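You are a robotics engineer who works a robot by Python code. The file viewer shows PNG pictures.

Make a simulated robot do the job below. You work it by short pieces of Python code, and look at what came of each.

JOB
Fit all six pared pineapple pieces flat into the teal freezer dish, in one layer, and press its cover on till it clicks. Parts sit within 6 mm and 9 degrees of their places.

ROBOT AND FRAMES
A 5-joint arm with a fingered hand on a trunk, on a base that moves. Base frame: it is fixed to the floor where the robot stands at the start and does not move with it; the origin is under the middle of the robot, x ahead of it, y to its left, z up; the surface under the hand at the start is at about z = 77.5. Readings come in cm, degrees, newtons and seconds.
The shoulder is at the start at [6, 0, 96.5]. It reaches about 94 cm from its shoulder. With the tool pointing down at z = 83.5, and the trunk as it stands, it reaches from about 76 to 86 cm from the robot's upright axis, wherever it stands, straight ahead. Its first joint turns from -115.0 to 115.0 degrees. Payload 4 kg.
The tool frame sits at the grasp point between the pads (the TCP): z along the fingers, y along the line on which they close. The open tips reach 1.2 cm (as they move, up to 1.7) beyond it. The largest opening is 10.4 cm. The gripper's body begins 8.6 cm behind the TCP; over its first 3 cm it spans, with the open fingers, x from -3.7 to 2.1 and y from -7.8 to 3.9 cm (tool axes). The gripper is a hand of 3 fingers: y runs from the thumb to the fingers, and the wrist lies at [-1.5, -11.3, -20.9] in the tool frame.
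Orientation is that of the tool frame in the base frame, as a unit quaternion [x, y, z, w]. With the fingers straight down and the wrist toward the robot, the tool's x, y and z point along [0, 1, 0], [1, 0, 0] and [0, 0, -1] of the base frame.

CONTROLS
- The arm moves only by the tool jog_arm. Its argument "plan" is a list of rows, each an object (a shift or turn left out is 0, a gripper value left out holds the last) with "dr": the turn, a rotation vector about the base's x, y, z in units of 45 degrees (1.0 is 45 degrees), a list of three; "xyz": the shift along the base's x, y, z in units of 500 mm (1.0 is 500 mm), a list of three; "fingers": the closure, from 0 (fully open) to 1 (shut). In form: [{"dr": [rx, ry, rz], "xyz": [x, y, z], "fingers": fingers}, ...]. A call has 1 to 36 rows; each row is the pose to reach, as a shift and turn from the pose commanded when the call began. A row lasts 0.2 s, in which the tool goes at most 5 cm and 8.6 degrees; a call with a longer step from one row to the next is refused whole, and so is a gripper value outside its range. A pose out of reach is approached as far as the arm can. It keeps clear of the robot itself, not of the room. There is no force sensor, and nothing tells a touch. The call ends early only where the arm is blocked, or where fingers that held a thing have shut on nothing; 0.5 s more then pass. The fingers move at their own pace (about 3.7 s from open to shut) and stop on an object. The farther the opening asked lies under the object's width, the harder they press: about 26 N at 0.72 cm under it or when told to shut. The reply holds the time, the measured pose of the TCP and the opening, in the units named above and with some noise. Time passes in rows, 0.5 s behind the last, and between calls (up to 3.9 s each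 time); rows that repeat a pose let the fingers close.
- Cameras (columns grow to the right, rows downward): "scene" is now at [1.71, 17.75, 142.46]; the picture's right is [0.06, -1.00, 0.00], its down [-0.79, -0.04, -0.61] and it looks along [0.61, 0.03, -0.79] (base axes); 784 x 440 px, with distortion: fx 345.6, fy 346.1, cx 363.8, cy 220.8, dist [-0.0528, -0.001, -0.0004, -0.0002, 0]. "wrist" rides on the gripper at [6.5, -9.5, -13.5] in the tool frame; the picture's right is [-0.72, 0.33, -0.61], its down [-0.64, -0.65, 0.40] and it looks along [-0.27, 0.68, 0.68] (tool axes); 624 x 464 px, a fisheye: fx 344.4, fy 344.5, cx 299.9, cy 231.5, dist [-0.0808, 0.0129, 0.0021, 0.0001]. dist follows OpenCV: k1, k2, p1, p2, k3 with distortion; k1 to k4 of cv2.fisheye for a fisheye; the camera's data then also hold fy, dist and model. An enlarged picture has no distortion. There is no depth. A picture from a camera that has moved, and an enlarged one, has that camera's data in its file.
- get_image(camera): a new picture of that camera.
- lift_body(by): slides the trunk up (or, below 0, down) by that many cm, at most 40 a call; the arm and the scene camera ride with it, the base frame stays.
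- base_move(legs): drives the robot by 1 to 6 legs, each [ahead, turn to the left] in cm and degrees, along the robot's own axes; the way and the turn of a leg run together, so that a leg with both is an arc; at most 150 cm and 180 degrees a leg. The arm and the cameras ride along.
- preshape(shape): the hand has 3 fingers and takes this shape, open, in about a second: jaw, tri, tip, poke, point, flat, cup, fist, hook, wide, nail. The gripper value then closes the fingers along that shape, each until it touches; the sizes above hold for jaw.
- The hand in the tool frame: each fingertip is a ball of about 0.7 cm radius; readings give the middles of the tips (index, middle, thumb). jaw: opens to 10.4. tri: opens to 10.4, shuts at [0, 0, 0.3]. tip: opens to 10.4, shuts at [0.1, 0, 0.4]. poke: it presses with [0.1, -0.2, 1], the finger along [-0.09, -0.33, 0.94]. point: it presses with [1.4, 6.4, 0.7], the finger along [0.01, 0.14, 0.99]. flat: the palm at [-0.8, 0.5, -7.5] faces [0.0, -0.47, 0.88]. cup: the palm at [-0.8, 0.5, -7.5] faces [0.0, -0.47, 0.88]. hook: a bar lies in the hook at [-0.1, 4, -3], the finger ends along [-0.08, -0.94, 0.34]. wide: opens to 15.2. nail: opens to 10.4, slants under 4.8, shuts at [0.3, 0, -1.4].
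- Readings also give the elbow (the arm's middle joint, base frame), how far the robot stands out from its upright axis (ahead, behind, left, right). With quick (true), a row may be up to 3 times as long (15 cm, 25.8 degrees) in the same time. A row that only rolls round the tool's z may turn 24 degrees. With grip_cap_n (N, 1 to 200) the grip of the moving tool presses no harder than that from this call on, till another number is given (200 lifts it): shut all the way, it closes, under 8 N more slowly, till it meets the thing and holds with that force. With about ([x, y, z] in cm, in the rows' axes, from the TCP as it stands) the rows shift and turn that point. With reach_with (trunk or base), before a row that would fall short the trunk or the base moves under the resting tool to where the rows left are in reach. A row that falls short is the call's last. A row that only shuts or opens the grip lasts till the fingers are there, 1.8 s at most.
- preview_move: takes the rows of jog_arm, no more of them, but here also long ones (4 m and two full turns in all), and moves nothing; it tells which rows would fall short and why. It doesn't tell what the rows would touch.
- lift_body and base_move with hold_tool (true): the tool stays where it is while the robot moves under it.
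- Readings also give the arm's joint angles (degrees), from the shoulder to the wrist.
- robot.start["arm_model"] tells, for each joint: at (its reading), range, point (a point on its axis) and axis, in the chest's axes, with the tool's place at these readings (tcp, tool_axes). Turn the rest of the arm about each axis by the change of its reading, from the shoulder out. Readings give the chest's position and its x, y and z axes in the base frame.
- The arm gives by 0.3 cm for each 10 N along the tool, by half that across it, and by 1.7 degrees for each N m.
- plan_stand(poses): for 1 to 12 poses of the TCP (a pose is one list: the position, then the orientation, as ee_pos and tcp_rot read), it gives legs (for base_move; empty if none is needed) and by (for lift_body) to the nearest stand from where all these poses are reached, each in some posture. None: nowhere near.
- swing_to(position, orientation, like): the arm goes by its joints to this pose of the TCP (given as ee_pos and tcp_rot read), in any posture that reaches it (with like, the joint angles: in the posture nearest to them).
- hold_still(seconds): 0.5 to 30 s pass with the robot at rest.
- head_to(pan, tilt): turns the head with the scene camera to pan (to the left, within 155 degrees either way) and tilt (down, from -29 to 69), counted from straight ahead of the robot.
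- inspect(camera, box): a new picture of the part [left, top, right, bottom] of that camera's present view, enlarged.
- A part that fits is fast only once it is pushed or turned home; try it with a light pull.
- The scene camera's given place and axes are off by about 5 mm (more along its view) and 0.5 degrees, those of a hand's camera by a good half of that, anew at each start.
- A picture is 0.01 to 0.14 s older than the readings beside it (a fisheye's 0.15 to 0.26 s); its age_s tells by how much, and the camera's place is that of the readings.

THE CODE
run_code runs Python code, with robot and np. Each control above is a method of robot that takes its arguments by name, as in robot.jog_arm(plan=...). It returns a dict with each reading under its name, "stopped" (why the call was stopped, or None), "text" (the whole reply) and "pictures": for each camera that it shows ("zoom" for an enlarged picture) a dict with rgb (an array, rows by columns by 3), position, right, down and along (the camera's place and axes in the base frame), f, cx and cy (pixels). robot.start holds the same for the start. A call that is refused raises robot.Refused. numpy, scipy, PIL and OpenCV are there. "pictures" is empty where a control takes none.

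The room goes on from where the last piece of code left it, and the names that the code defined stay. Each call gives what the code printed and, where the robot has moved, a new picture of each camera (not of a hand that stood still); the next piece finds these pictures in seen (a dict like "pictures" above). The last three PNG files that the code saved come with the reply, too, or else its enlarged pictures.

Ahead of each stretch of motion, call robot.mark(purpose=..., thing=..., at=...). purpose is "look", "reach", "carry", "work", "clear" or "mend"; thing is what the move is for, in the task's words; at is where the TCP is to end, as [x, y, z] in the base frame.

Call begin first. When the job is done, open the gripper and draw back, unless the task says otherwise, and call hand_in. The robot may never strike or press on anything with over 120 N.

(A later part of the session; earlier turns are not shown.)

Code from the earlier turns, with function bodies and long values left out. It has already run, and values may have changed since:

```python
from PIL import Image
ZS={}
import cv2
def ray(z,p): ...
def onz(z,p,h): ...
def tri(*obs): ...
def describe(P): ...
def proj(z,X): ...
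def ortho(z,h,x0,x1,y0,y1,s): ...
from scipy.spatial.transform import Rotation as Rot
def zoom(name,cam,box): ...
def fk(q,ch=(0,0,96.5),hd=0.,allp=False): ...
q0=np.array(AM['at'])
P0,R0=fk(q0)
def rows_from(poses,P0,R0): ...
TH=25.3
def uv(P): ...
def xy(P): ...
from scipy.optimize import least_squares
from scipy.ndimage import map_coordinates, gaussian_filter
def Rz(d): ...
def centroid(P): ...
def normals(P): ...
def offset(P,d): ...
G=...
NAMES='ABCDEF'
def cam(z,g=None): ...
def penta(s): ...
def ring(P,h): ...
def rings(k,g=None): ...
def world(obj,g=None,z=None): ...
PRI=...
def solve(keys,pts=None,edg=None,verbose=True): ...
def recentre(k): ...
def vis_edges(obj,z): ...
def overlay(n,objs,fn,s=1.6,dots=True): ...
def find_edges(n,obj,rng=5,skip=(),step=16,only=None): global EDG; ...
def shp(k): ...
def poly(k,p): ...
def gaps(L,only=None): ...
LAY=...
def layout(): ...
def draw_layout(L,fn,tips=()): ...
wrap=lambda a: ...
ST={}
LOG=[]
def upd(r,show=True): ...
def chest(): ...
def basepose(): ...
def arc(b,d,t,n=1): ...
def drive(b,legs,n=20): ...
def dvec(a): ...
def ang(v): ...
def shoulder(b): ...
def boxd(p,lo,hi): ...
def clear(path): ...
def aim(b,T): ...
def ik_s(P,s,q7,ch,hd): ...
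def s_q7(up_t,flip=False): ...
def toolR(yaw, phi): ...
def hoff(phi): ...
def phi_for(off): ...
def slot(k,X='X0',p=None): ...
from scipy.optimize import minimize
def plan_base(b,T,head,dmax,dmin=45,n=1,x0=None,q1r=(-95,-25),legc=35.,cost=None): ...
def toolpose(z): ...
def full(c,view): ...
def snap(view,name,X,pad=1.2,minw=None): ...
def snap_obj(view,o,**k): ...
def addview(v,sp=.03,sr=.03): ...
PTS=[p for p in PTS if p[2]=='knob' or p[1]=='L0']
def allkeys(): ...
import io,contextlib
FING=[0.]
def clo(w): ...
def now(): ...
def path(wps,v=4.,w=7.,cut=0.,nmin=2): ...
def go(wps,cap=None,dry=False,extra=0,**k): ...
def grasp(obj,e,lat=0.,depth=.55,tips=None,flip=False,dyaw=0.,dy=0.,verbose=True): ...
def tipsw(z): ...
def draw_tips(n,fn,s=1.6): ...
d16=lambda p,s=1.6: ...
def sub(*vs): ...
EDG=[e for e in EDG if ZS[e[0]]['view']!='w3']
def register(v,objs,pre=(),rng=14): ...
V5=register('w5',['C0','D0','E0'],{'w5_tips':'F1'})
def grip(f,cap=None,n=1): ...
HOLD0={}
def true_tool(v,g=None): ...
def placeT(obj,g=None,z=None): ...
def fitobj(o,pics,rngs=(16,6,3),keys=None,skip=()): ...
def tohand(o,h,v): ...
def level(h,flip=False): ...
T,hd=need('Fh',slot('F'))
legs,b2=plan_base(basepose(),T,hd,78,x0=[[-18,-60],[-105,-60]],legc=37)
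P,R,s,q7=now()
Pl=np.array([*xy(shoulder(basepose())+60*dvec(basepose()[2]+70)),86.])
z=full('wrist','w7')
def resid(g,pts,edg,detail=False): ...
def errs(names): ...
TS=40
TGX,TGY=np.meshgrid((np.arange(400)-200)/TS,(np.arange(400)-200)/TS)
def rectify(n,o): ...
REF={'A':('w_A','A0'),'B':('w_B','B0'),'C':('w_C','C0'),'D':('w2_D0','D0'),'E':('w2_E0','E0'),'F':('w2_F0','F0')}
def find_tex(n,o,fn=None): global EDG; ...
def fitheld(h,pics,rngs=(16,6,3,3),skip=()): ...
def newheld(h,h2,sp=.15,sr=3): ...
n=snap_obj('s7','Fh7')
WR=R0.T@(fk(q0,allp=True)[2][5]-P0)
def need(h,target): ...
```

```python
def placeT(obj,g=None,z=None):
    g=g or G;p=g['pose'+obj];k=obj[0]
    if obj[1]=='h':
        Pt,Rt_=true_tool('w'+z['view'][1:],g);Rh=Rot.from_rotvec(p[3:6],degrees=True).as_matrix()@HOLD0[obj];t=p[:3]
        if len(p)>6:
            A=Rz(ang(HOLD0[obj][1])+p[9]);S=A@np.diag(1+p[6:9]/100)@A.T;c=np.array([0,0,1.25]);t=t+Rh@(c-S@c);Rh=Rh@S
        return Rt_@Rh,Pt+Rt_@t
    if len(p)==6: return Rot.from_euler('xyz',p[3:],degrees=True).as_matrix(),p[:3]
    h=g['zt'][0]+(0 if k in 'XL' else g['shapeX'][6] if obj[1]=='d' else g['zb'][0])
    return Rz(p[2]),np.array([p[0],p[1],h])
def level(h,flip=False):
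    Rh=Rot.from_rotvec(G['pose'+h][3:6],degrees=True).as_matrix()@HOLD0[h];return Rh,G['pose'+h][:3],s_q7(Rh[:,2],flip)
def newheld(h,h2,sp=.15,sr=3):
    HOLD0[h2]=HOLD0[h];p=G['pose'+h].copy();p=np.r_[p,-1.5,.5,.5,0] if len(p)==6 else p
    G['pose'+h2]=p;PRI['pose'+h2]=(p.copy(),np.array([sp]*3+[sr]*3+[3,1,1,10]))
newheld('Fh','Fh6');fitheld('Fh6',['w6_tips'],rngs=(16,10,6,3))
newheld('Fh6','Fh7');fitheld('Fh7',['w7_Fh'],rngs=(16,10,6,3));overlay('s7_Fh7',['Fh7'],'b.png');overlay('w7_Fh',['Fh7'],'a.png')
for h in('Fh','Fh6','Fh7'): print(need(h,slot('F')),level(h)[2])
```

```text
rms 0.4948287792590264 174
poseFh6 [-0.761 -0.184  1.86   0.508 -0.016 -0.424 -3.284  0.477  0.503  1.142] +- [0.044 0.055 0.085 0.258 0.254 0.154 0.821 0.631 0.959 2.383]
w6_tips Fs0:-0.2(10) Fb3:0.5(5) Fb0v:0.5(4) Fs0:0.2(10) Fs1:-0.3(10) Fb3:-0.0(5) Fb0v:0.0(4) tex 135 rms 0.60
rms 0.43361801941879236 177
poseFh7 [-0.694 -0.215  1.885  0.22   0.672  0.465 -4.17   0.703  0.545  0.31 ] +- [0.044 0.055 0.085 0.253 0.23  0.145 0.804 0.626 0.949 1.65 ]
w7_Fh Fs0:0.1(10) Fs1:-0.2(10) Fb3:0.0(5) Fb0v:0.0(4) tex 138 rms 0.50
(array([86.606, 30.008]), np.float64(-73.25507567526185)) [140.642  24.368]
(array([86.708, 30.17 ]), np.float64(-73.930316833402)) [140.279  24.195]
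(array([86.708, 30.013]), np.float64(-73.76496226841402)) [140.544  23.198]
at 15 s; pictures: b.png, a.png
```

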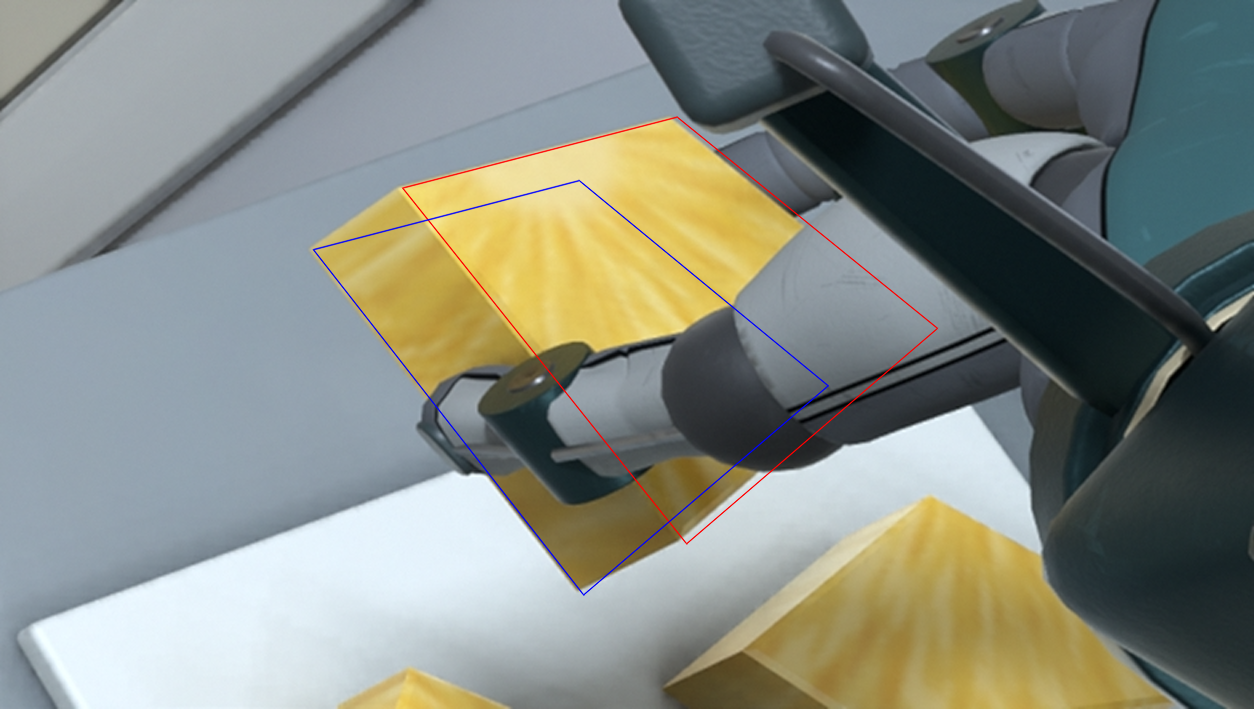

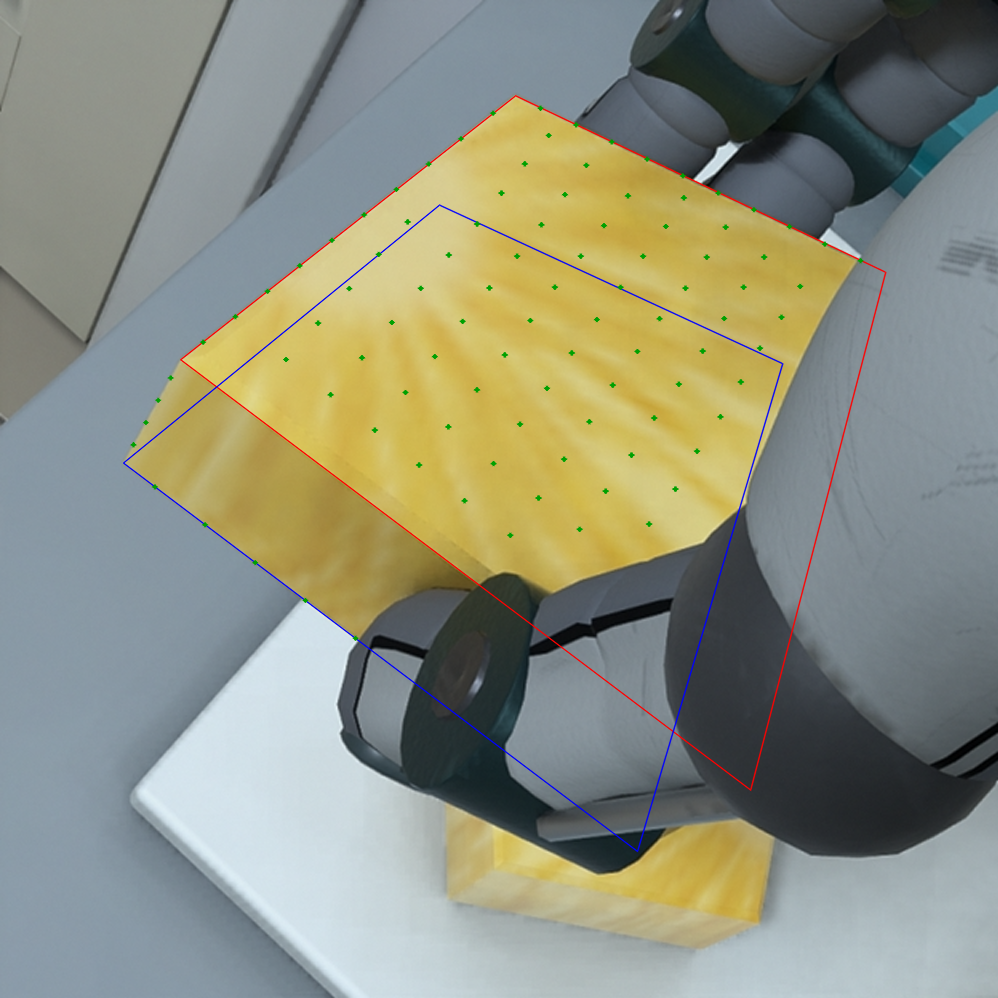

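```python
n=snap('s7','leg',np.array([[*xy([48,22]),0],[*xy([60,36]),0]]));c=cam(ZS[n]);im=ZS[n]['rgb'].copy()
cv2.polylines(im,[proj(c,ring(xy(np.array([[52.3,26.9],[52.3,30.4],[55.8,30.4],[55.8,26.9]])),0)).round().astype(np.int32)],True,(255,0,0),1);Image.fromarray(im).save('a.png')
n=snap('s7','door',np.array([[*xy([95,45]),0],[*xy([110,135]),0],[*xy([110,45]),20]]));c=cam(ZS[n]);im=ZS[n]['rgb'].copy()
cv2.polylines(im,[proj(c,ring(xy(np.array([[106,40],[106,135]])),0)).round().astype(np.int32)],True,(255,0,0),1);Image.fromarray(im).save('b.png')
print('table back corner',uv(onz(cam(ZS['s_dish']),(57,165),77.29)))
def wrist_for(c,yaw,phi,flip=False):
    R=toolR(yaw,phi);return c+uv(R@WR)[:2],wrap(yaw+hoff(phi)+(180 if flip else 0))
YAW={'A':-30,'B':-9,'C':-8,'D':-8,'E':-10};FL={'A':0,'B':1,'C':1,'D':1,'E':0}
SL={k:slot(k) for k in NAMES};PK={k:uv(centroid(poly(k,G['pose'+k+'0']))) for k in NAMES};SC={k:uv(centroid(poly(k,SL[k]))) for k in NAMES}
def tgt(k,kind,phi):
    if kind=='q': return wrist_for(SC[k],YAW[k],phi)
    return wrist_for(PK[k],YAW[k]-SL[k][2],phi,FL[k])
def plan_all(b0,seq,phis,fixed={},legc=34.,wallc=34.):
    """seq: list of (legs0,[tasks]); phis: {k:(x0,lo,hi)}"""
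    ks=list(phis);nl=[len(s[0]) for s in seq];x0=np.r_[np.concatenate([np.ravel(s[0]) for s in seq]),[phis[k][0] for k in ks]];N=2*sum(nl)
    def ev(x,show=False):
        b=b0;i=0;eq=[];iq=[];ph=dict(zip(ks,x[N:]))
        for (l0,tasks),m in zip(seq,nl):
            l=x[i:i+2*m].reshape(-1,2);i+=2*m;p=drive(b,l,10);b=p[-1];c=clear(p[1:] if m else p)
            if m: iq+=[c[0]-legc,c[1]-26,c[2]-wallc]
            if show: print(l.round(1).tolist(),'->',b.round(1),'clear',np.array([a.min() for a in c]).round(1))
            for t in tasks:
                T,h=fixed[t] if t in fixed else tgt(t[0],t[1],ph[t[0]]);a,d,q1=aim(b,T);eq.append(a-h)
                iq.append([(67.2 if t[1]=='p' and FL.get(t[0]) else 68.)-d,d-32,q1+97,-q1])
                if show: print('    ',t,'head %.1f dist %.1f q1 %.1f'%(a,d,q1),'phi %.1f'%ph.get(t[0],0))
        return np.array(eq),np.concatenate(iq)
    r=minimize(lambda x:np.sqrt(x[:N:2]**2+(.45*x[1:N:2])**2+1).sum()/10,x0,method='SLSQP',bounds=[(-150,150)]*N+[phis[k][1:] for k in ks],constraints=[{'type':'eq','fun':lambda x:ev(x)[0]},{'type':'ineq','fun':lambda x:ev(x)[1]}],options={'maxiter':400})
    print(r.success,r.fun*10);ev(r.x,True);return r.x[:N].reshape(-1,2),dict(zip(ks,r.x[N:]))
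PH={'A':(7,0,12),'B':(7,6.5,10),'C':(7,6.5,10),'D':(7,6.5,10),'E':(0,-10,6)}
seq=[([[-18,-50],[-110,-60]],['Fq','Ap']),([[65,50]],['Aq']),([[-10,-20]],['Ep']),([[10,0]],['Eq']),([[-25,-30]],['Bp']),([[45,50]],['Bq']),([[3,0]],['Cp']),([[3,0]],['Cq']),([[20,20]],['Dp']),([[-30,0]],['Dq'])]
L,ph=plan_all(basepose(),seq,PH,{'Fq':need('Fh7',slot('F'))})
```

```text
table back corner [106.185  31.542  77.29 ]
False 1010.7663741165923
[[-23.1, -57.5], [-114.6, -75.5]] -> [  71.    94.4 -167.2] clear [43.9 35.1 35. ]
     Fq head -71.1 dist 66.7 q1 -96.1 phi 0.0
     Ap head -78.9 dist 64.0 q1 -88.3 phi 6.4
[[70.9, 63.7]] -> [  23.    47.1 -103.5] clear [33.7 28.  41.9]
     Aq head -21.4 dist 69.2 q1 -82.1 phi 6.4
[[0.5, -15.6]] -> [  22.8   46.6 -119.1] clear [33.6 27.9 83. ]
     Ep head -38.3 dist 66.0 q1 -80.8 phi 4.4
[[13.9, 16.9]] -> [  18.    33.7 -102.2] clear [33.7 27.8 83.8]
     Eq head -4.8 dist 64.7 q1 -97.5 phi 4.4
[[-39.8, -43.2]] -> [  39.6   66.  -145.5] clear [33.8 27.9 66.4]
     Bp head -47.9 dist 69.5 q1 -97.5 phi 7.6
[[52.2, 57.2]] -> [ 17.   21.3 -88.2] clear [33.8 27.9 70.5]
     Bq head 0.2 dist 69.3 q1 -88.4 phi 7.6
[[149.0, 150.0]] -> [124.   -3.8  61.8] clear [ 38.6   0.  -18. ]
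     Cp head 170.9 dist 43.6 q1 -109.1 phi 10.0
[[-148.9, -148.5]] -> [ 16.1  20.1 -86.8] clear [36.8  0.  -9.4]
     Cq head -3.8 dist 64.7 q1 -82.9 phi 10.0
[[150.0, 150.0]] -> [124.5  -2.5  63.2] clear [ 39.7   0.  -18.5]
     Dp head 173.0 dist 37.0 q1 -109.8 phi 10.0
[[150.0, 142.8]] -> [ 44.3  78.7 206.1] clear [ 48.9  22.5 -24.9]
     Dq head -50.1 dist 73.9 q1 -103.9 phi 10.0
at 15 s; pictures: a.png, b.png
```

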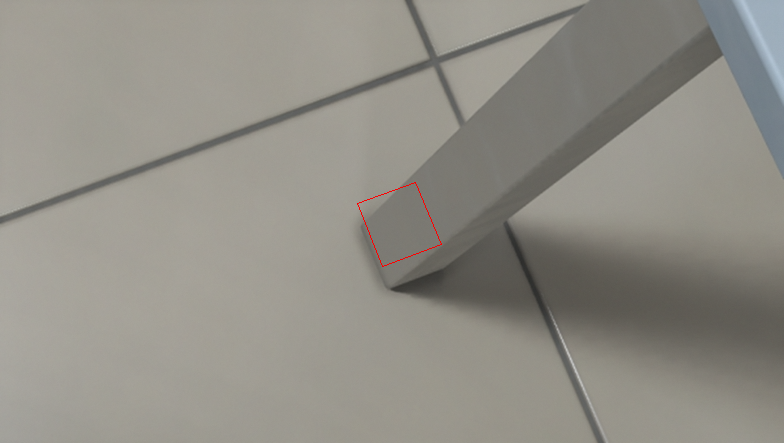

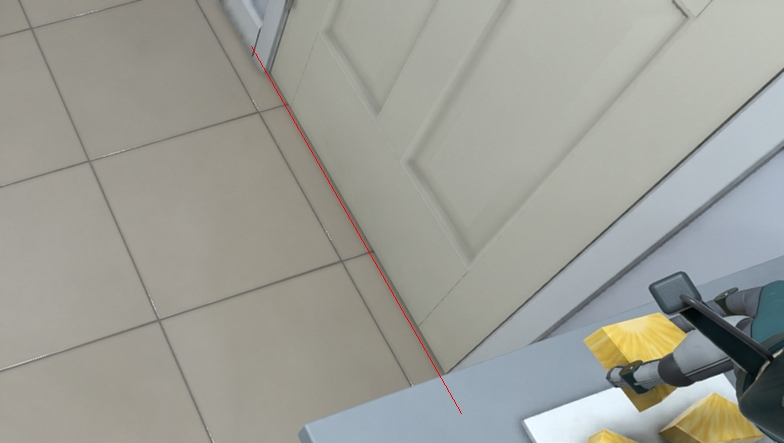

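```python
def clear(path): return boxd(path[:,:2],[52.1,25.7],[55.4,29.1]),boxd(path[:,:2],[46.5,-200],[107,31.6]),106.6-path[:,0]
fx={'Fq':need('Fh7',slot('F'))}
L,ph=plan_all(basepose(),[([[-23,-57],[-118,-70]],['Fq','Ap']),([[75,64]],['Aq'])],{'A':(7,0,14)},fx,legc=33.5,wallc=33)
b3=drive(basepose(),L)[-1]
L2,ph2=plan_all(b3,[([],['Ep']),([[14,17]],['Eq']),([[-40,-43]],['Bp']),([[52,57]],['Bq'])],{'B':(7,6.5,10),'E':(3,-10,8)},legc=33,wallc=33)
b4=drive(b3,L2)[-1]
L3,ph3=plan_all(b4,[([[6,0]],['Cp']),([[3,0]],['Cq']),([[18,30]],['Dp']),([[-30,-10]],['Dq'])],{'C':(7,6.5,10),'D':(7,6.5,10)},legc=33,wallc=33)
```

```text
False 241.55986460061519
[[-27.3, -58.5], [-116.7, -78.0]] -> [  73.3   96.4 -170.7] clear [46.6 35.4 33.3]
     Fq head -73.6 dist 68.2 q1 -97.1 phi 0.0
     Ap head -81.4 dist 65.9 q1 -89.3 phi 6.7
[[75.2, 71.3]] -> [ 23.5  46.6 -99.3] clear [33.5 27.4 40.6]
     Aq head -21.3 dist 68.1 q1 -78.1 phi 6.7
False 114.40966664244311
[] -> [ 23.5  46.6 -99.3] clear [33.5 27.4 83.1]
     Ep head -38.8 dist 63.6 q1 -60.5 phi 3.0
[[13.9, 15.4]] -> [ 23.1  32.7 -83.9] clear [29.2 23.4 83.3]
     Eq head -3.8 dist 57.6 q1 -80.2 phi 3.0
[[-40.5, -42.1]] -> [  33.4   71.  -126. ] clear [30.2 24.2 73.2]
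     Bp head -47.3 dist 75.2 q1 -78.7 phi 6.5
[[51.4, 37.4]] -> [ 18.4  22.8 -88.6] clear [33.6 27.8 76.1]
     Bq head -0.7 dist 68.0 q1 -87.9 phi 6.5
False 60.73747822037507
[[2.2, -2.1]] -> [ 18.4  20.6 -90.7] clear [33.9 28.1 88.2]
     Cp head -6.1 dist 65.7 q1 -84.6 phi 7.7
[[6.9, -1.3]] -> [ 18.2  13.7 -92. ] clear [34.2 28.1 88.2]
     Cq head 2.6 dist 63.2 q1 -94.7 phi 7.7
[[15.0, 30.2]] -> [ 21.6  -0.8 -61.8] clear [36.5 24.9 85. ]
     Dp head 10.5 dist 67.2 q1 -72.3 phi 6.5
[[-26.6, -34.4]] -> [ 16.6  24.9 -96.2] clear [35.5 26.1 86.2]
     Dq head 1.3 dist 70.7 q1 -97.5 phi 6.5
at 15 s; pictures: none, as the robot has not moved
```

```python
def plan_all(b0,seq,phis,fixed={},legc=33.5,wallc=34.,dmax=68.):
    ks=list(phis);nl=[len(s[0]) for s in seq];x0=np.r_[np.concatenate([np.ravel(s[0]) for s in seq]),[phis[k][0] for k in ks]];N=2*sum(nl)
    def ev(x,show=False):
        b=b0;i=0;eq=[];iq=[];ph=dict(zip(ks,x[N:]))
        for (l0,tasks),m in zip(seq,nl):
            l=x[i:i+2*m].reshape(-1,2);i+=2*m;p=drive(b,l,10);b=p[-1];c=clear(p[1:] if m else p)
            if m: iq+=[c[0]-legc,c[1]-25.5,c[2]-wallc]
            if show: print(l.round(1).tolist(),'->',b.round(1),'clear',np.array([a.min() for a in c]).round(1))
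            for t in tasks:
                T,h=fixed[t] if t in fixed else tgt(t[0],t[1],ph[t[0]]);a,d,q1=aim(b,T);eq.append(wrap(a-h))
                iq.append([(67.2 if t[1]=='p' and FL.get(t[0]) else dmax)-d,d-32,(q1+97)/3,-q1/3])
                if show: print('    ',t,'head %.1f (want %.1f) dist %.1f q1 %.1f'%(a,h,d,q1),'phi %.1f'%ph.get(t[0],0))
        return np.r_[np.array(eq)*8,np.minimum(0,np.concatenate(iq))*8,(x[:N:2]**2+(.45*x[1:N:2])**2+1)**.25]
    r=least_squares(ev,x0,bounds=([-150]*N+[phis[k][1] for k in ks],[150]*N+[phis[k][2] for k in ks]),max_nfev=300)
    print('cost',r.cost*2);ev(r.x,True);return r.x[:N].reshape(-1,2),dict(zip(ks,r.x[N:]))
fx={'Fq':need('Fh7',slot('F')+[0,0,1.3])}
L,ph=plan_all(basepose(),[([[-23,-57],[-118,-70]],['Fq','Ap']),([[75,64]],['Aq'])],{'A':(7,0,8)},fx)
l1=[L[0].round(1).tolist(),(L[1]*.85).round(1).tolist()];print(l1,drive(basepose(),l1)[-1])
upd(robot.base_move(legs=l1));print(basepose())
L,ph=plan_all(basepose(),[([L[1]*.15],['Fq','Ap']),([[75,64]],['Aq'])],{'A':(7,0,9)},fx)
```

```text
cost 240.05808849843405
[[-11.9, -45.8], [-126.3, -89.5]] -> [  71.9   95.8 -169.5] clear [44.2 34.2 34.7]
     Fq head -72.5 (want -72.5) dist 68.0 q1 -97.0 phi 0.0
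     Ap head -80.3 (want -80.3) dist 65.3 q1 -89.2 phi 7.6
[[75.4, 70.9]] -> [ 22.7  45.  -98.6] clear [33.4 27.3 42. ]
     Aq head -20.1 (want -20.0) dist 68.1 q1 -78.5 phi 7.6
[[-11.9, -45.8], [-107.4, -76.0]] [  53.83    90.192 -156.034]
stopped: None | ee [35.73, 49.7, 95.98] uv [53.543 29.663 95.98 ] rot [0.989, 0.057, 0.133, -0.009] w 4.52 
 q [-67.3, 24.4, 0.0, 105.9, 0.0, 10.2, 24.6] tips [[0.51, 2.58, 0.38], [-1.02, 2.89, 0.36], [-0.04, -3.42, 0.33]] 
 chest [10.62, 106.75, 106.51] base [10.32, 106.49, -131.1] t 22.3
['cut short: leg 2']
[  55.222   91.972 -156.501]
cost 192.1756020858142
[[-17.1, -13.5]] -> [  71.6   96.9 -170. ] clear [63.6 61.  35. ]
     Fq head -72.5 (want -72.5) dist 69.2 q1 -97.5 phi 0.0
     Ap head -80.3 (want -80.3) dist 66.5 q1 -89.7 phi 7.7
[[76.6, 73.4]] -> [ 22.6  44.9 -96.6] clear [33.5 27.4 42.4]
     Aq head -20.0 (want -20.0) dist 68.0 q1 -76.6 phi 7.7
at 22 s; pictures: scene, wrist
```

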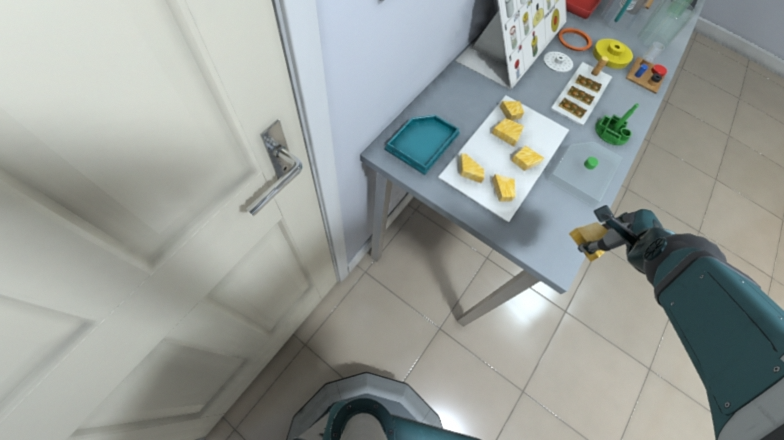

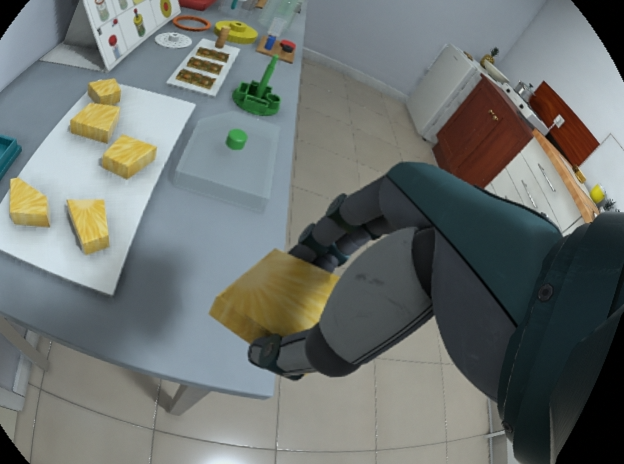

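```python
print({k:v for k,v in ST.items() if k not in robot.start}, ST['stands out'])
full('wrist','w8');full('scene','s8');addview('w8',.1,.08);addview('s8',.1,.08)
Va=register('s8',['A0','B0','C0','D0','E0','X0']);Vb=register('w8',['A0','B0','C0','D0']);snap_obj('s8','L0');snap_obj('w8','L0')
def static(): return [e for e in EDG if e[1][1]!='h' and e[1]!='F2' and e[2][0]!='pt' and 'view'+ZS[e[0]]['view'] in G]
def bundle():
    E=static();ks=['scene','wrist','zt','zb','H','ch']+['shape'+k for k in NAMES+'XL']+sorted({'pose'+e[1] for e in E if not(e[1][0] in NAMES and e[1][1]=='0')})+sorted({'view'+ZS[e[0]]['view'] for e in E})
    import time;t=time.time();solve(ks,PTS,E,verbose=False);print('t',time.time()-t,{k:G[k] for k in ks if not k.startswith('view') and not(k.startswith('shape') and k[5] in NAMES)})
errs(Va);errs(Vb);overlay('s8_X0',['X0'],'a.png',2);overlay('w8_L0',['L0'],'b.png',2)
newheld('Fh7','Fh8');fitheld('Fh8',[snap_obj('w8','Fh8')],rngs=(8,4,3))
fx={'Fq':need('Fh8',slot('F')+[0,0,1.])}
L,ph=plan_all(basepose(),[([[-8,-20],[-10,10]],['Fq','Ap']),([[75,64]],['Aq'])],{'A':(7,0,9)},fx)
```

```text
{"joints allow a turn about the tool's z of": [0.0, 0.0], 'cut short': 'leg 2'} [32.7, 28.6, 60.7, 32.6]
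rms 0.6794449980294972 300
views8 [ 0.1    0.14  -0.101 -0.049  0.007  0.077] +- [0.043 0.03  0.037 0.021 0.027 0.016]
rms 0.4634414524650939 165
vieww8 [ 0.372  0.032 -0.014 -0.073 -0.059  0.19 ] +- [0.021 0.024 0.023 0.032 0.035 0.022]
s8_A0 Ab0:-0.4(8) Ab1v:-0.9(2) As1:-0.7(2) As2:-0.5(10) As3:-0.1(4) As4v:0.0(2) Ab4:-0.1(10) 
s8_B0 Bb0:-0.2(8) Bb1v:-0.7(2) Bs1:-0.4(9) Bs2:0.2(8) Bs3v:0.2(3) Bb3:-0.2(6) 
s8_C0 Cs0:-0.0(6) Cs1:-0.2(10) Cs2v:-0.5(3) Cb2:-0.4(8) Cb3:-0.1(7) Cb0v:0.3(3) 
s8_D0 Ds0:-0.5(7) Dt1:-0.0(5) Ds2:-0.1(8) Ds3v:-0.3(3) Db3:-0.3(10) Db0v:0.1(3) 
s8_E0 Et0:-0.2(7) Es1:-0.1(5) Es2v:0.0(3) Eb2:-0.3(4) Eb3:-0.1(6) Eb0v:-0.2(3) 
s8_X0 Xo0:1.0(10) Xf0:-2.7(5) Xi0:0.8(10) Xf1:-0.6(7) Xi1:-0.3(8) Xo2:0.1(10) Xf2:-0.2(8) Xi2:-0.3(9) Xo3:0.7(10) Xb3:0.6(2) Xl3:-0.7(10) Xo4:-0.6(10) Xb4:-0.7(10) Xl4:1.5(10) 
w8_A0 As0:-0.1(10) At1:0.5(4) As2:-0.1(10) As3v:-0.0(3) Ab3:-0.1(4) Ab4:-0.1(10) Ab0v:0.2(4) 
w8_B0 Bb0:-0.1(7) Bb1v:-0.7(4) Bs1:-0.1(10) Bb3:0.1(10) 
w8_C0 Cs0:-0.0(10) Ct1:0.0(10) Cs2v:-0.1(4) Cb2:-0.0(10) Cb3:0.1(10) Cb0v:0.1(4) 
w8_D0 Ds0:-0.1(8) Dt1:0.1(3) Ds2v:0.1(3) Db2:0.0(7) Db3:0.0(10) Db0v:0.0(4) 
rms 0.6732297098391583 131
poseFh8 [-0.767 -0.233  1.87   0.193 -0.298 -0.376 -4.44   0.77   0.45   0.827] +- [0.044 0.055 0.086 0.265 0.266 0.163 0.82  0.645 0.977 1.862]
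w8_Fh8 Fs0:0.0(10) Fs1:-0.2(9) Fb3:-0.0(5) Fb0v:-0.1(4) tex 93 rms 0.98
cost 102.9142994540652
[[-7.3, -13.3], [-9.7, 0.4]] -> [  71.7   95.8 -169.4] clear [63.2 60.7 34.9]
     Fq head -72.4 (want -72.4) dist 68.0 q1 -97.0 phi 0.0
     Ap head -80.2 (want -80.2) dist 65.3 q1 -89.2 phi 7.7
[[75.5, 71.1]] -> [ 22.6  44.8 -98.3] clear [33.4 27.3 42.3]
     Aq head -19.9 (want -19.9) dist 68.1 q1 -78.4 phi 7.7
at 22 s; pictures: a.png, b.png
```

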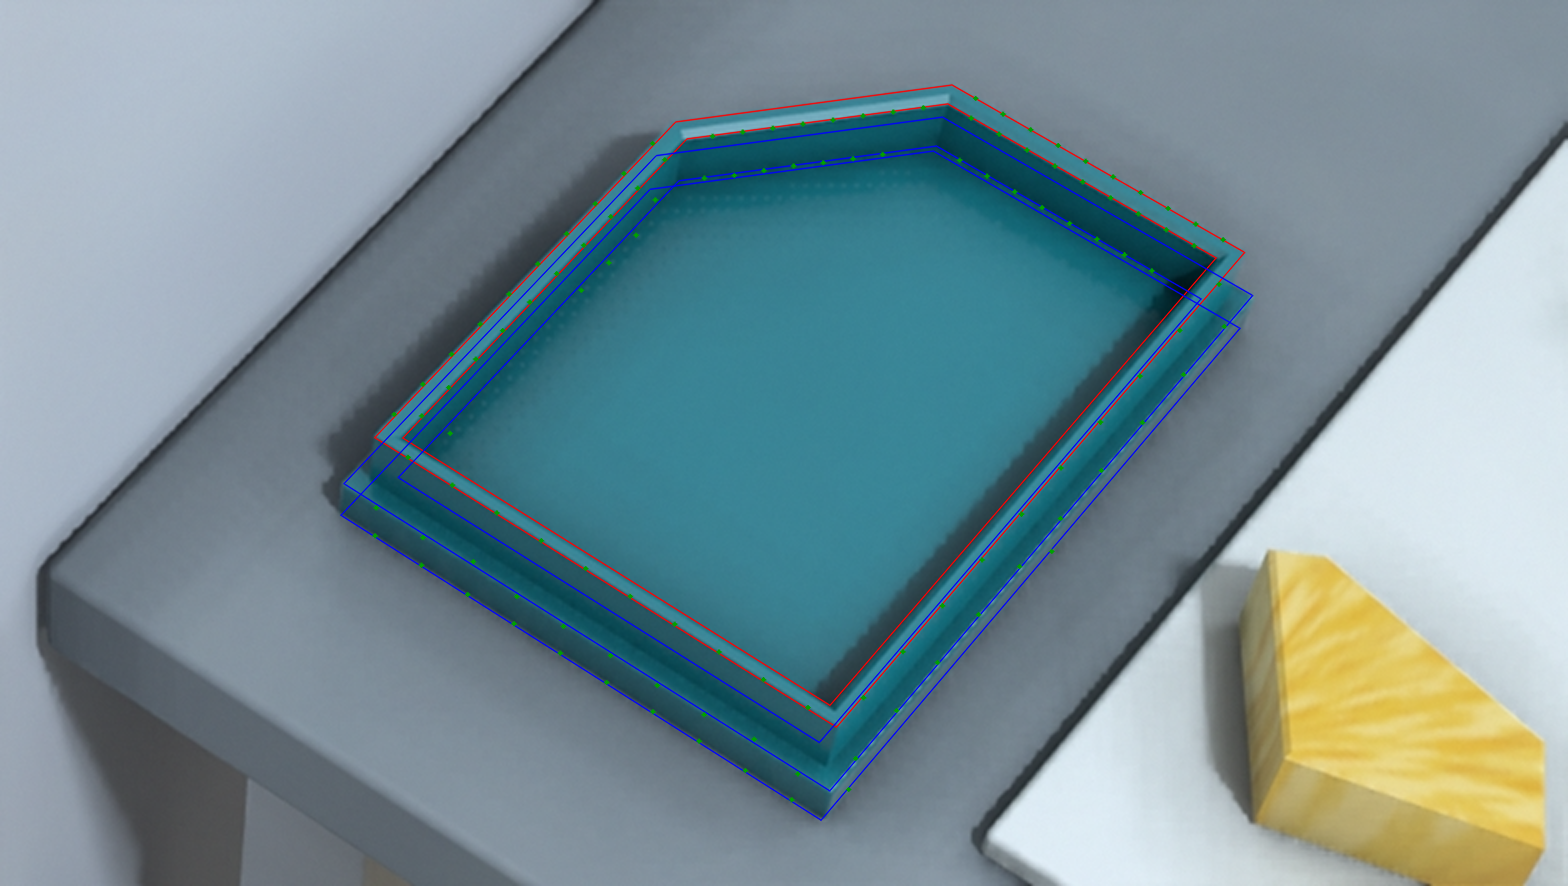

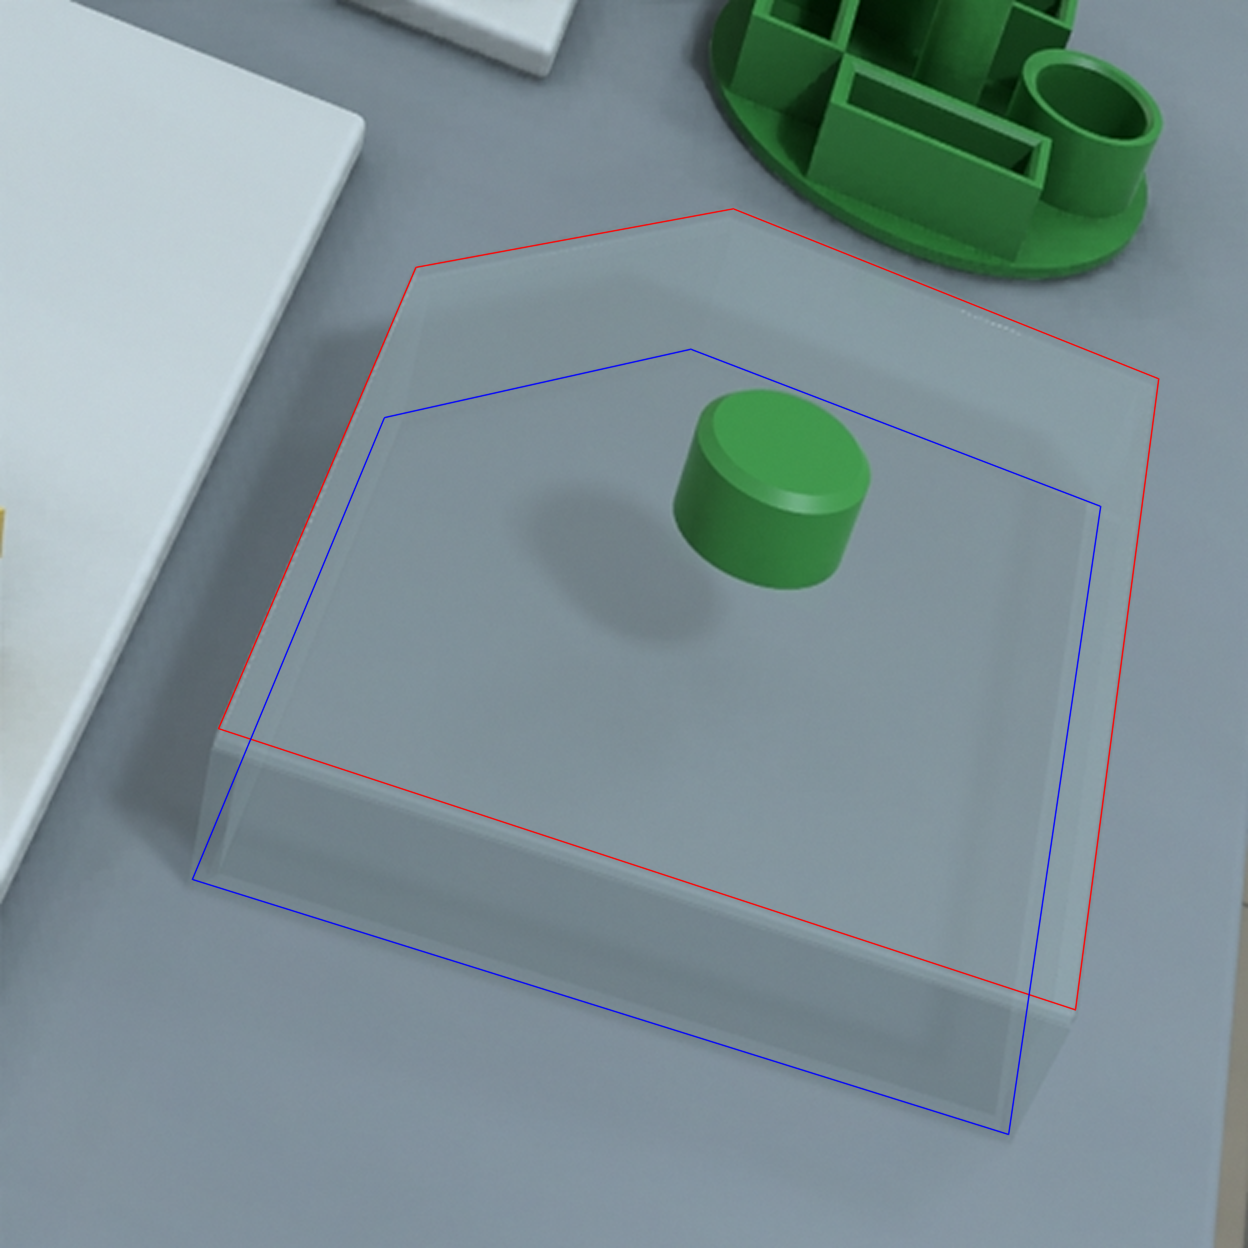

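```python
bundle();layout()
upd(robot.base_move(legs=L[:2].round(1).tolist()));print(basepose(),{k:v for k,v in ST.items() if k not in robot.start})
T,h=need('Fh8',slot('F'));print(h,aim(basepose(),T))
```

```text
t 17.26956844329834 {'scene': array([-0.166,  0.266,  0.122, -0.332,  0.203, -0.11 ]), 'wrist': array([ 0.007, -0.181, -0.705,  0.177, -0.169, -0.16 ]), 'zt': array([77.334]), 'zb': array([0.933]), 'H': array([2.496]), 'ch': array([0.128]), 'shapeX': array([11.012, 15.067,  3.994,  4.502,  0.422,  2.601,  1.131,  0.39 ,  1.1  ,  0.121]), 'shapeL': array([12.671, 16.478,  4.482,  4.971,  3.167, -0.073,  0.063,  1.3  ,  1.811]), 'poseF1': array([67.363, 26.346,  0.049]), 'poseL0': array([52.492, 24.322, 25.469]), 'poseX0': array([78.712, 57.471, 25.511])}
gap 0.11060741250567703
{'A': array([ 2.222, -4.556, 34.726]), 'B': array([   2.241,    0.069, -155.321]), 'C': array([ -2.986,  -4.59 , 164.745]), 'D': array([  2.578,   4.997, 145.48 ]), 'E': array([-2.843,  5.15 ,  9.447]), 'F': array([  -3.207,    0.361, -101.843])}
{'Aw0': array([0.049, 0.05 ]), 'Aw1': array([0.061, 0.059]), 'Aw2': array([0.056, 0.054]), 'Bw0': array([0.049, 0.049]), 'Cw2': array([0.064, 0.061]), 'Cw3': array([0.056, 0.049]), 'Dw4': array([0.066, 0.06 ]), 'Dw0': array([0.05 , 0.051]), 'Ew3': array([0.047, 0.049]), 'Ew4': array([0.057, 0.058]), 'Fw3': array([0.056, 0.047]), 'AB': array([0.114, 0.115]), 'AC': array([0.104, 0.111]), 'BF': array([0.106, 0.103]), 'BD': array([0.114, 0.118]), 'CF': array([0.116, 0.118]), 'DE': array([0.102, 0.106]), 'EF': array([0.113, 0.117])}
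stopped: None | ee [35.82, 56.29, 95.91] uv [56.44  35.583 95.91 ] rot [0.99, -0.051, 0.134, 0.007] w 4.52 
 q [-67.3, 24.4, 0.0, 105.8, 0.0, 10.2, 24.6] tips [[0.51, 2.58, 0.38], [-1.02, 2.89, 0.36], [-0.04, -3.42, 0.33]] 
 chest [23.99, 117.32, 106.47] base [24.23, 117.68, -143.9] t 24.7
[  71.827   95.815 -169.2  ] {"joints allow a turn about the tool's z of": [0.0, 0.0], 'cut short': 'leg 2'}
-73.38323871685019 (np.float64(-72.51951720999135), np.float64(67.76275317346713), np.float64(-96.68065565811601))
at 25 s; pictures: scene, wrist
```

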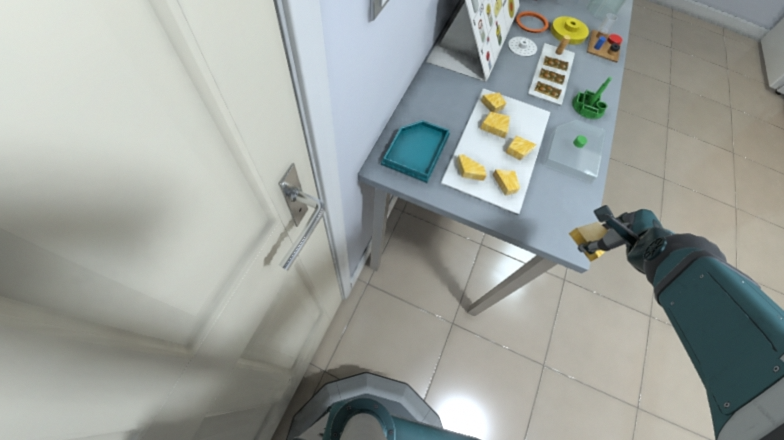

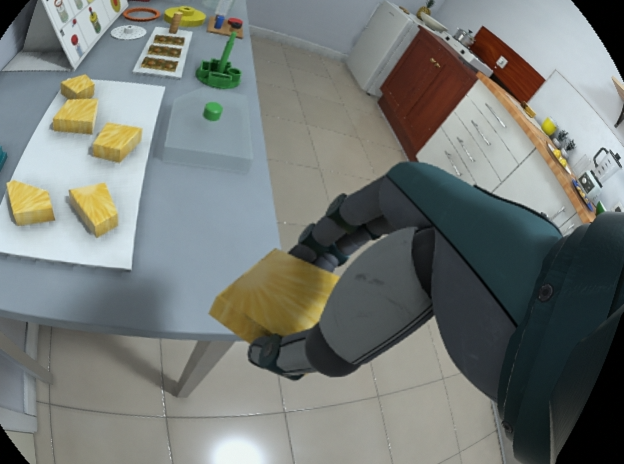

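```python
def upd(r,show=True):
    ST.clear();ST.update({k:v for k,v in r.items() if k not in('pictures','text')});LOG.append(dict(ST))
    if show: print('stopped:',r['stopped'],'| ee',ST['ee_pos'],'uv',uv(ST['ee_pos']),'w',ST['width'],'q',ST['joint angles'],'\n tips',ST['fingertips'],'chest',ST['chest position'],'t',ST['clock'])
    ex=[l for l in r['text'].split('\n') if l.split(':')[0] not in robot.start and 'joints allow' not in l]
    if ex and show: print(ex)
    return r
def place_pose(h,target,zbot,wy=1.,v=None,verbose=True):
    """model pose that brings the held part's origin to target; v: a registered view that ties the model to the true tool pose"""
    Rh,t,(s,q7)=level(h);ch,hd=chest();Rd=Rz(target[2]);X=np.array([*target[:2],zbot]);dP=np.zeros(3);dR=np.eye(3)
    if v: Pt,Rt_=true_tool(v);Pm,Rm=now()[:2];dP=Pt-Pm;dR=Rt_@Rm.T
    qi=ik_s(X-Rd@Rh.T@t,s,q7,ch,hd)
    def f(x):
        P,R=fk([x[0],x[1],0,x[2],0,x[3],x[4]],ch,hd);R=dR@R
        return np.r_[(P+dP+R@t-X)*200,Rot.from_matrix(R@Rh@Rd.T).as_rotvec(degrees=True)*[1,1,wy]]
    r=least_squares(f,qi[[0,1,3,5,6]]);x=r.x;P=fk([x[0],x[1],0,x[2],0,x[3],x[4]],ch,hd)[0]
    if verbose: print('place q',x.round(1),'tilt(u,v)',uv(r.fun[3:5]),'yaw err %.2f'%(r.fun[5]/wy))
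    return P,x[1]+x[2]+x[3],x[4]
ZF=lambda:G['zt'][0]+G['shapeX'][6]
P,s,q7=place_pose('Fh8',slot('F',p=LAY['F']+[.5,0,0]),ZF()+2.0,wy=2)
robot.mark(purpose='carry',thing='pineapple piece for the front middle of the dish',at=(P-[0,0,2]).round(1).tolist())
go([(P+xy([-2,1,4.5]),s,q7,1),(P,s,q7,1)],v=3.6,cut=1,cap=6,extra=3)
def views(i):
    full('wrist','w%d'%i);full('scene','s%d'%i);addview('w%d'%i,.15,.1);addview('s%d'%i,.12,.08)
views(9);newheld('Fh8','Fh9');n=snap_obj('w9','X0',pad=1.08);overlay(n,['X0','Fh9'],'a.png',2);n=snap_obj('s9','X0');overlay(n,['X0','Fh9'],'b.png')
```

```text
place q [-96.8  74.2  37.9  28.4  25.9] tilt(u,v) [ 0.218 -0.678] yaw err 0.14
17 rows; q end [-96.8  74.2   0.   37.9   0.   28.4  25.9] q6 max 28 every row is in reach
stopped: None | ee [76.35, 56.45, 82.38] uv [93.151 18.407 82.38 ] w 4.67 q [-96.8, 74.1, 0.0, 38.1, 0.0, 28.1, 25.7] 
 tips [[0.52, 2.8, 0.41], [-1.09, 2.88, 0.28], [0.05, -3.46, 0.34]] chest [24.02, 117.32, 106.47] t 28.1
 aimed [76.408 56.486 82.473] model now [76.388 56.398 82.531]
at 28 s; pictures: scene, wrist, a.png, b.png
```

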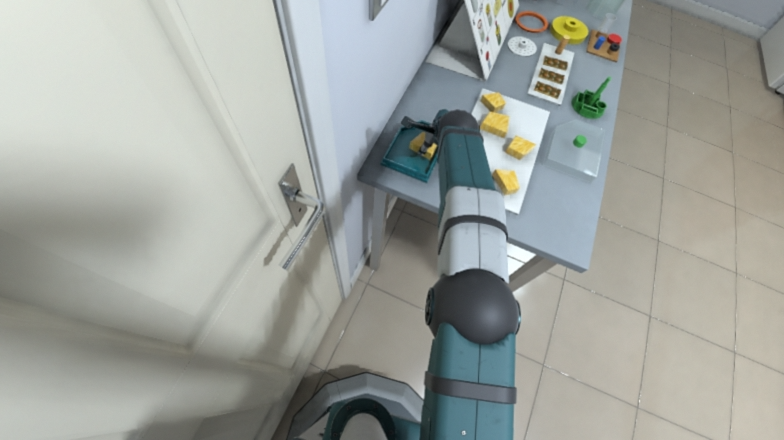

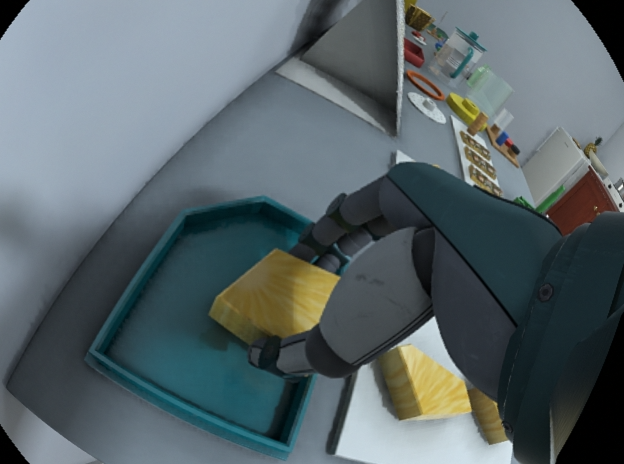

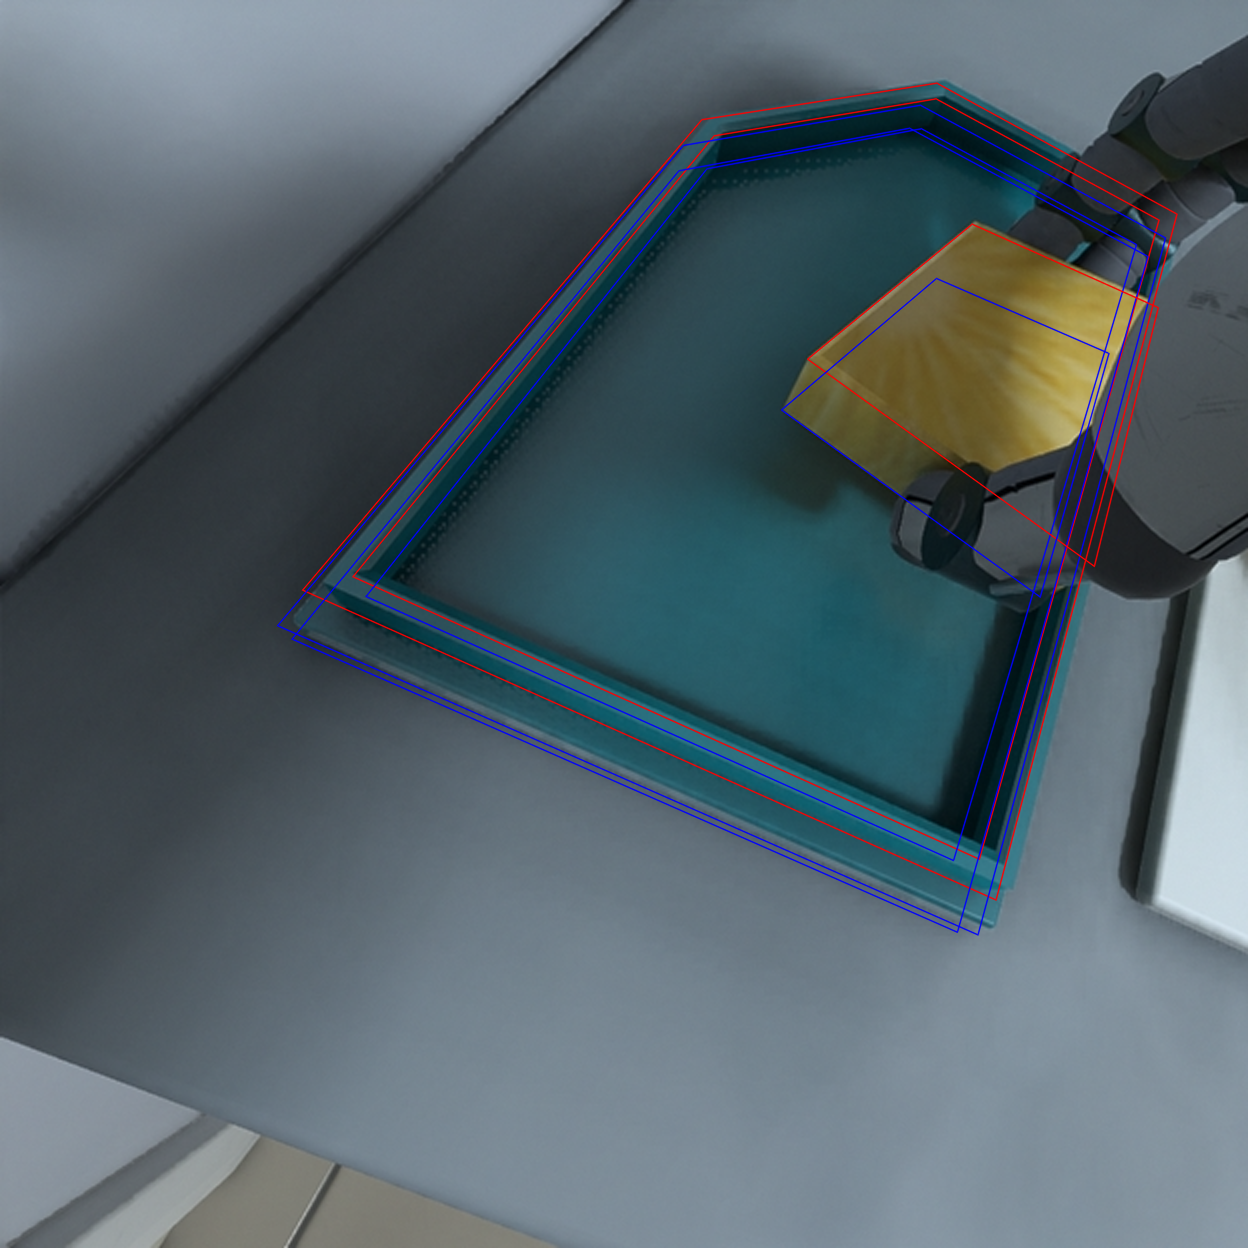

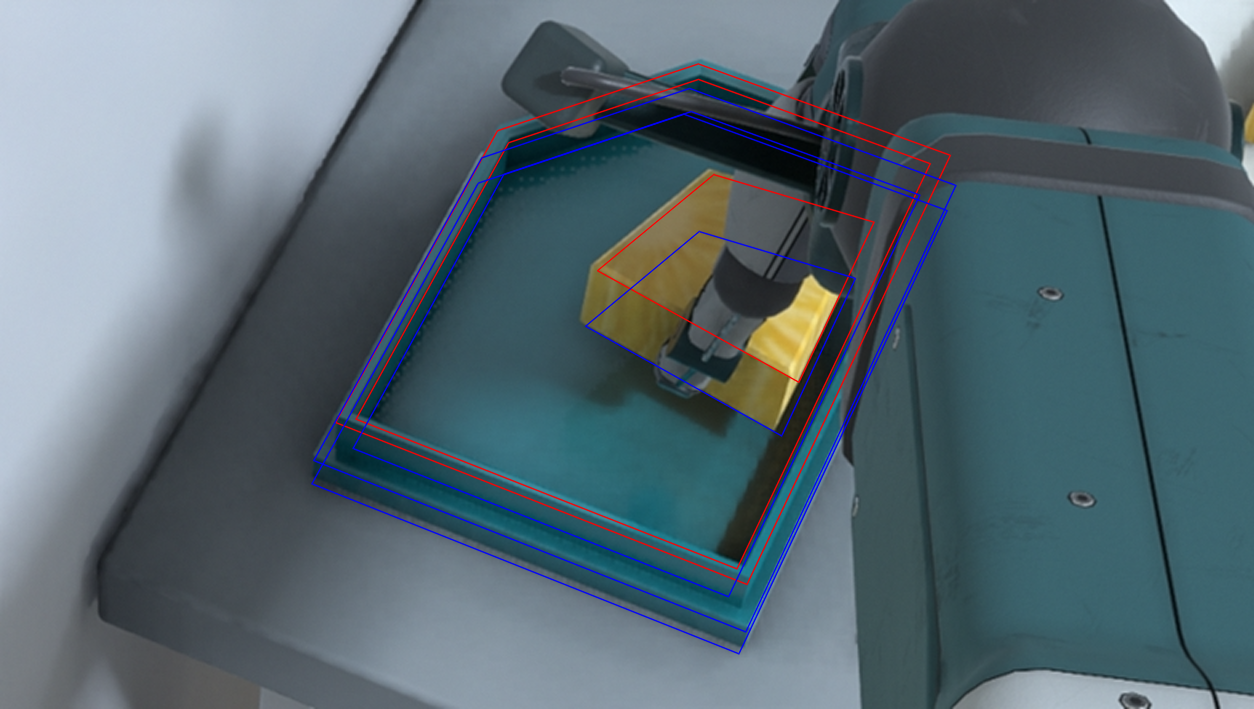

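```python
def coarse(v,pics,rng=.6,key=None):
    """search the view's shift (or a part's shift) that lays the model's edges on the picture's"""
    D=[]
    for n,o in pics:
        z=ZS[n];E,c,w=vis_edges(o,z);im=np.log(cv2.GaussianBlur(z['rgb'].astype(np.float32),(0,0),1.2)+12);gy,gx=np.gradient(im,axis=(0,1))
        for a,b,kind in E:
            if a[0] in('floor','ledge'): continue
            A,B=w[a[0]][a[1]],w[b[0]][b[1]];m=max(2,int(np.linalg.norm(B-A)*1.5));X=A+np.outer((np.arange(m)+.5)/m,B-A);p=proj(c,np.array([A,B]));d=p[1]-p[0];d/=np.linalg.norm(d)
            D.append((c,X,np.minimum(np.linalg.norm(gx*d[1]-gy*d[0],axis=2),.12)))
    best=np.zeros(3)
    for r,st in((rng,.06),(.08,.02)):
        a=np.arange(-r,r+1e-6,st);S=best+np.stack(np.meshgrid(a,a,[0] if key else a),-1).reshape(-1,3);sc=np.zeros(len(S))
        for c,X,M in D:
            p=proj(c,X[None]-S[:,None]);sc+=map_coordinates(M,[p[...,1],p[...,0]],order=1).sum(1)
        best=S[np.argmax(sc)]
    if key: G[key]=G[key]-np.r_[best[:2],0]
    else: G['view'+v]=G['view'+v]+np.r_[best,0,0,0]
    print('coarse',best)
nA=snap_obj('w9','A0');coarse('w9',[('w9_X0','X0'),(nA,'A0')])
for r in (4,3):
    find_edges('w9_X0','X0',rng=r,only=('out','bot'));find_edges(nA,'A0',rng=r+2);solve(['vieww9'],[],sub('w9'))
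errs(['w9_X0',nA])
WX=world('X0');ims=[]
for i in (0,2,4):
    n=snap('w9','c%d'%i,np.array([WX[a][i] for a in WX]),minw=42);overlay(n,['X0'],'t.png',1.,dots=False)
    im=np.concatenate([ZS[n]['rgb'],np.array(Image.open('t.png'))],1);Image.fromarray((255*(im/255)**.7).astype(np.uint8)).save('c%d.png'%i)
import os;os.remove('t.png')
```

```text
coarse [ 0.08  0.26 -0.06]
rms 0.9493955574828418 99
vieww9 [ 0.081  0.269 -0.083 -0.057  0.006 -0.025] +- [0.023 0.025 0.021 0.076 0.058 0.022]
rms 0.706209543207165 97
vieww9 [ 0.097  0.271 -0.096 -0.069  0.056 -0.028] +- [0.022 0.024 0.02  0.074 0.056 0.021]
w9_X0 Xo0:0.5(10) Xo1:0.0(3) Xo2:-0.3(5) Xo3:0.5(6) Xo4:0.0(10) Xb4:-0.8(10) 
w9_A0 Ab0:-0.1(10) Ab1v:-0.3(5) As1:-0.1(3) As2:-0.3(10) At3:0.3(3) As4v:-0.0(6) Ab4:-0.0(10)
at 28 s; pictures: c0.png, c2.png, c4.png
```

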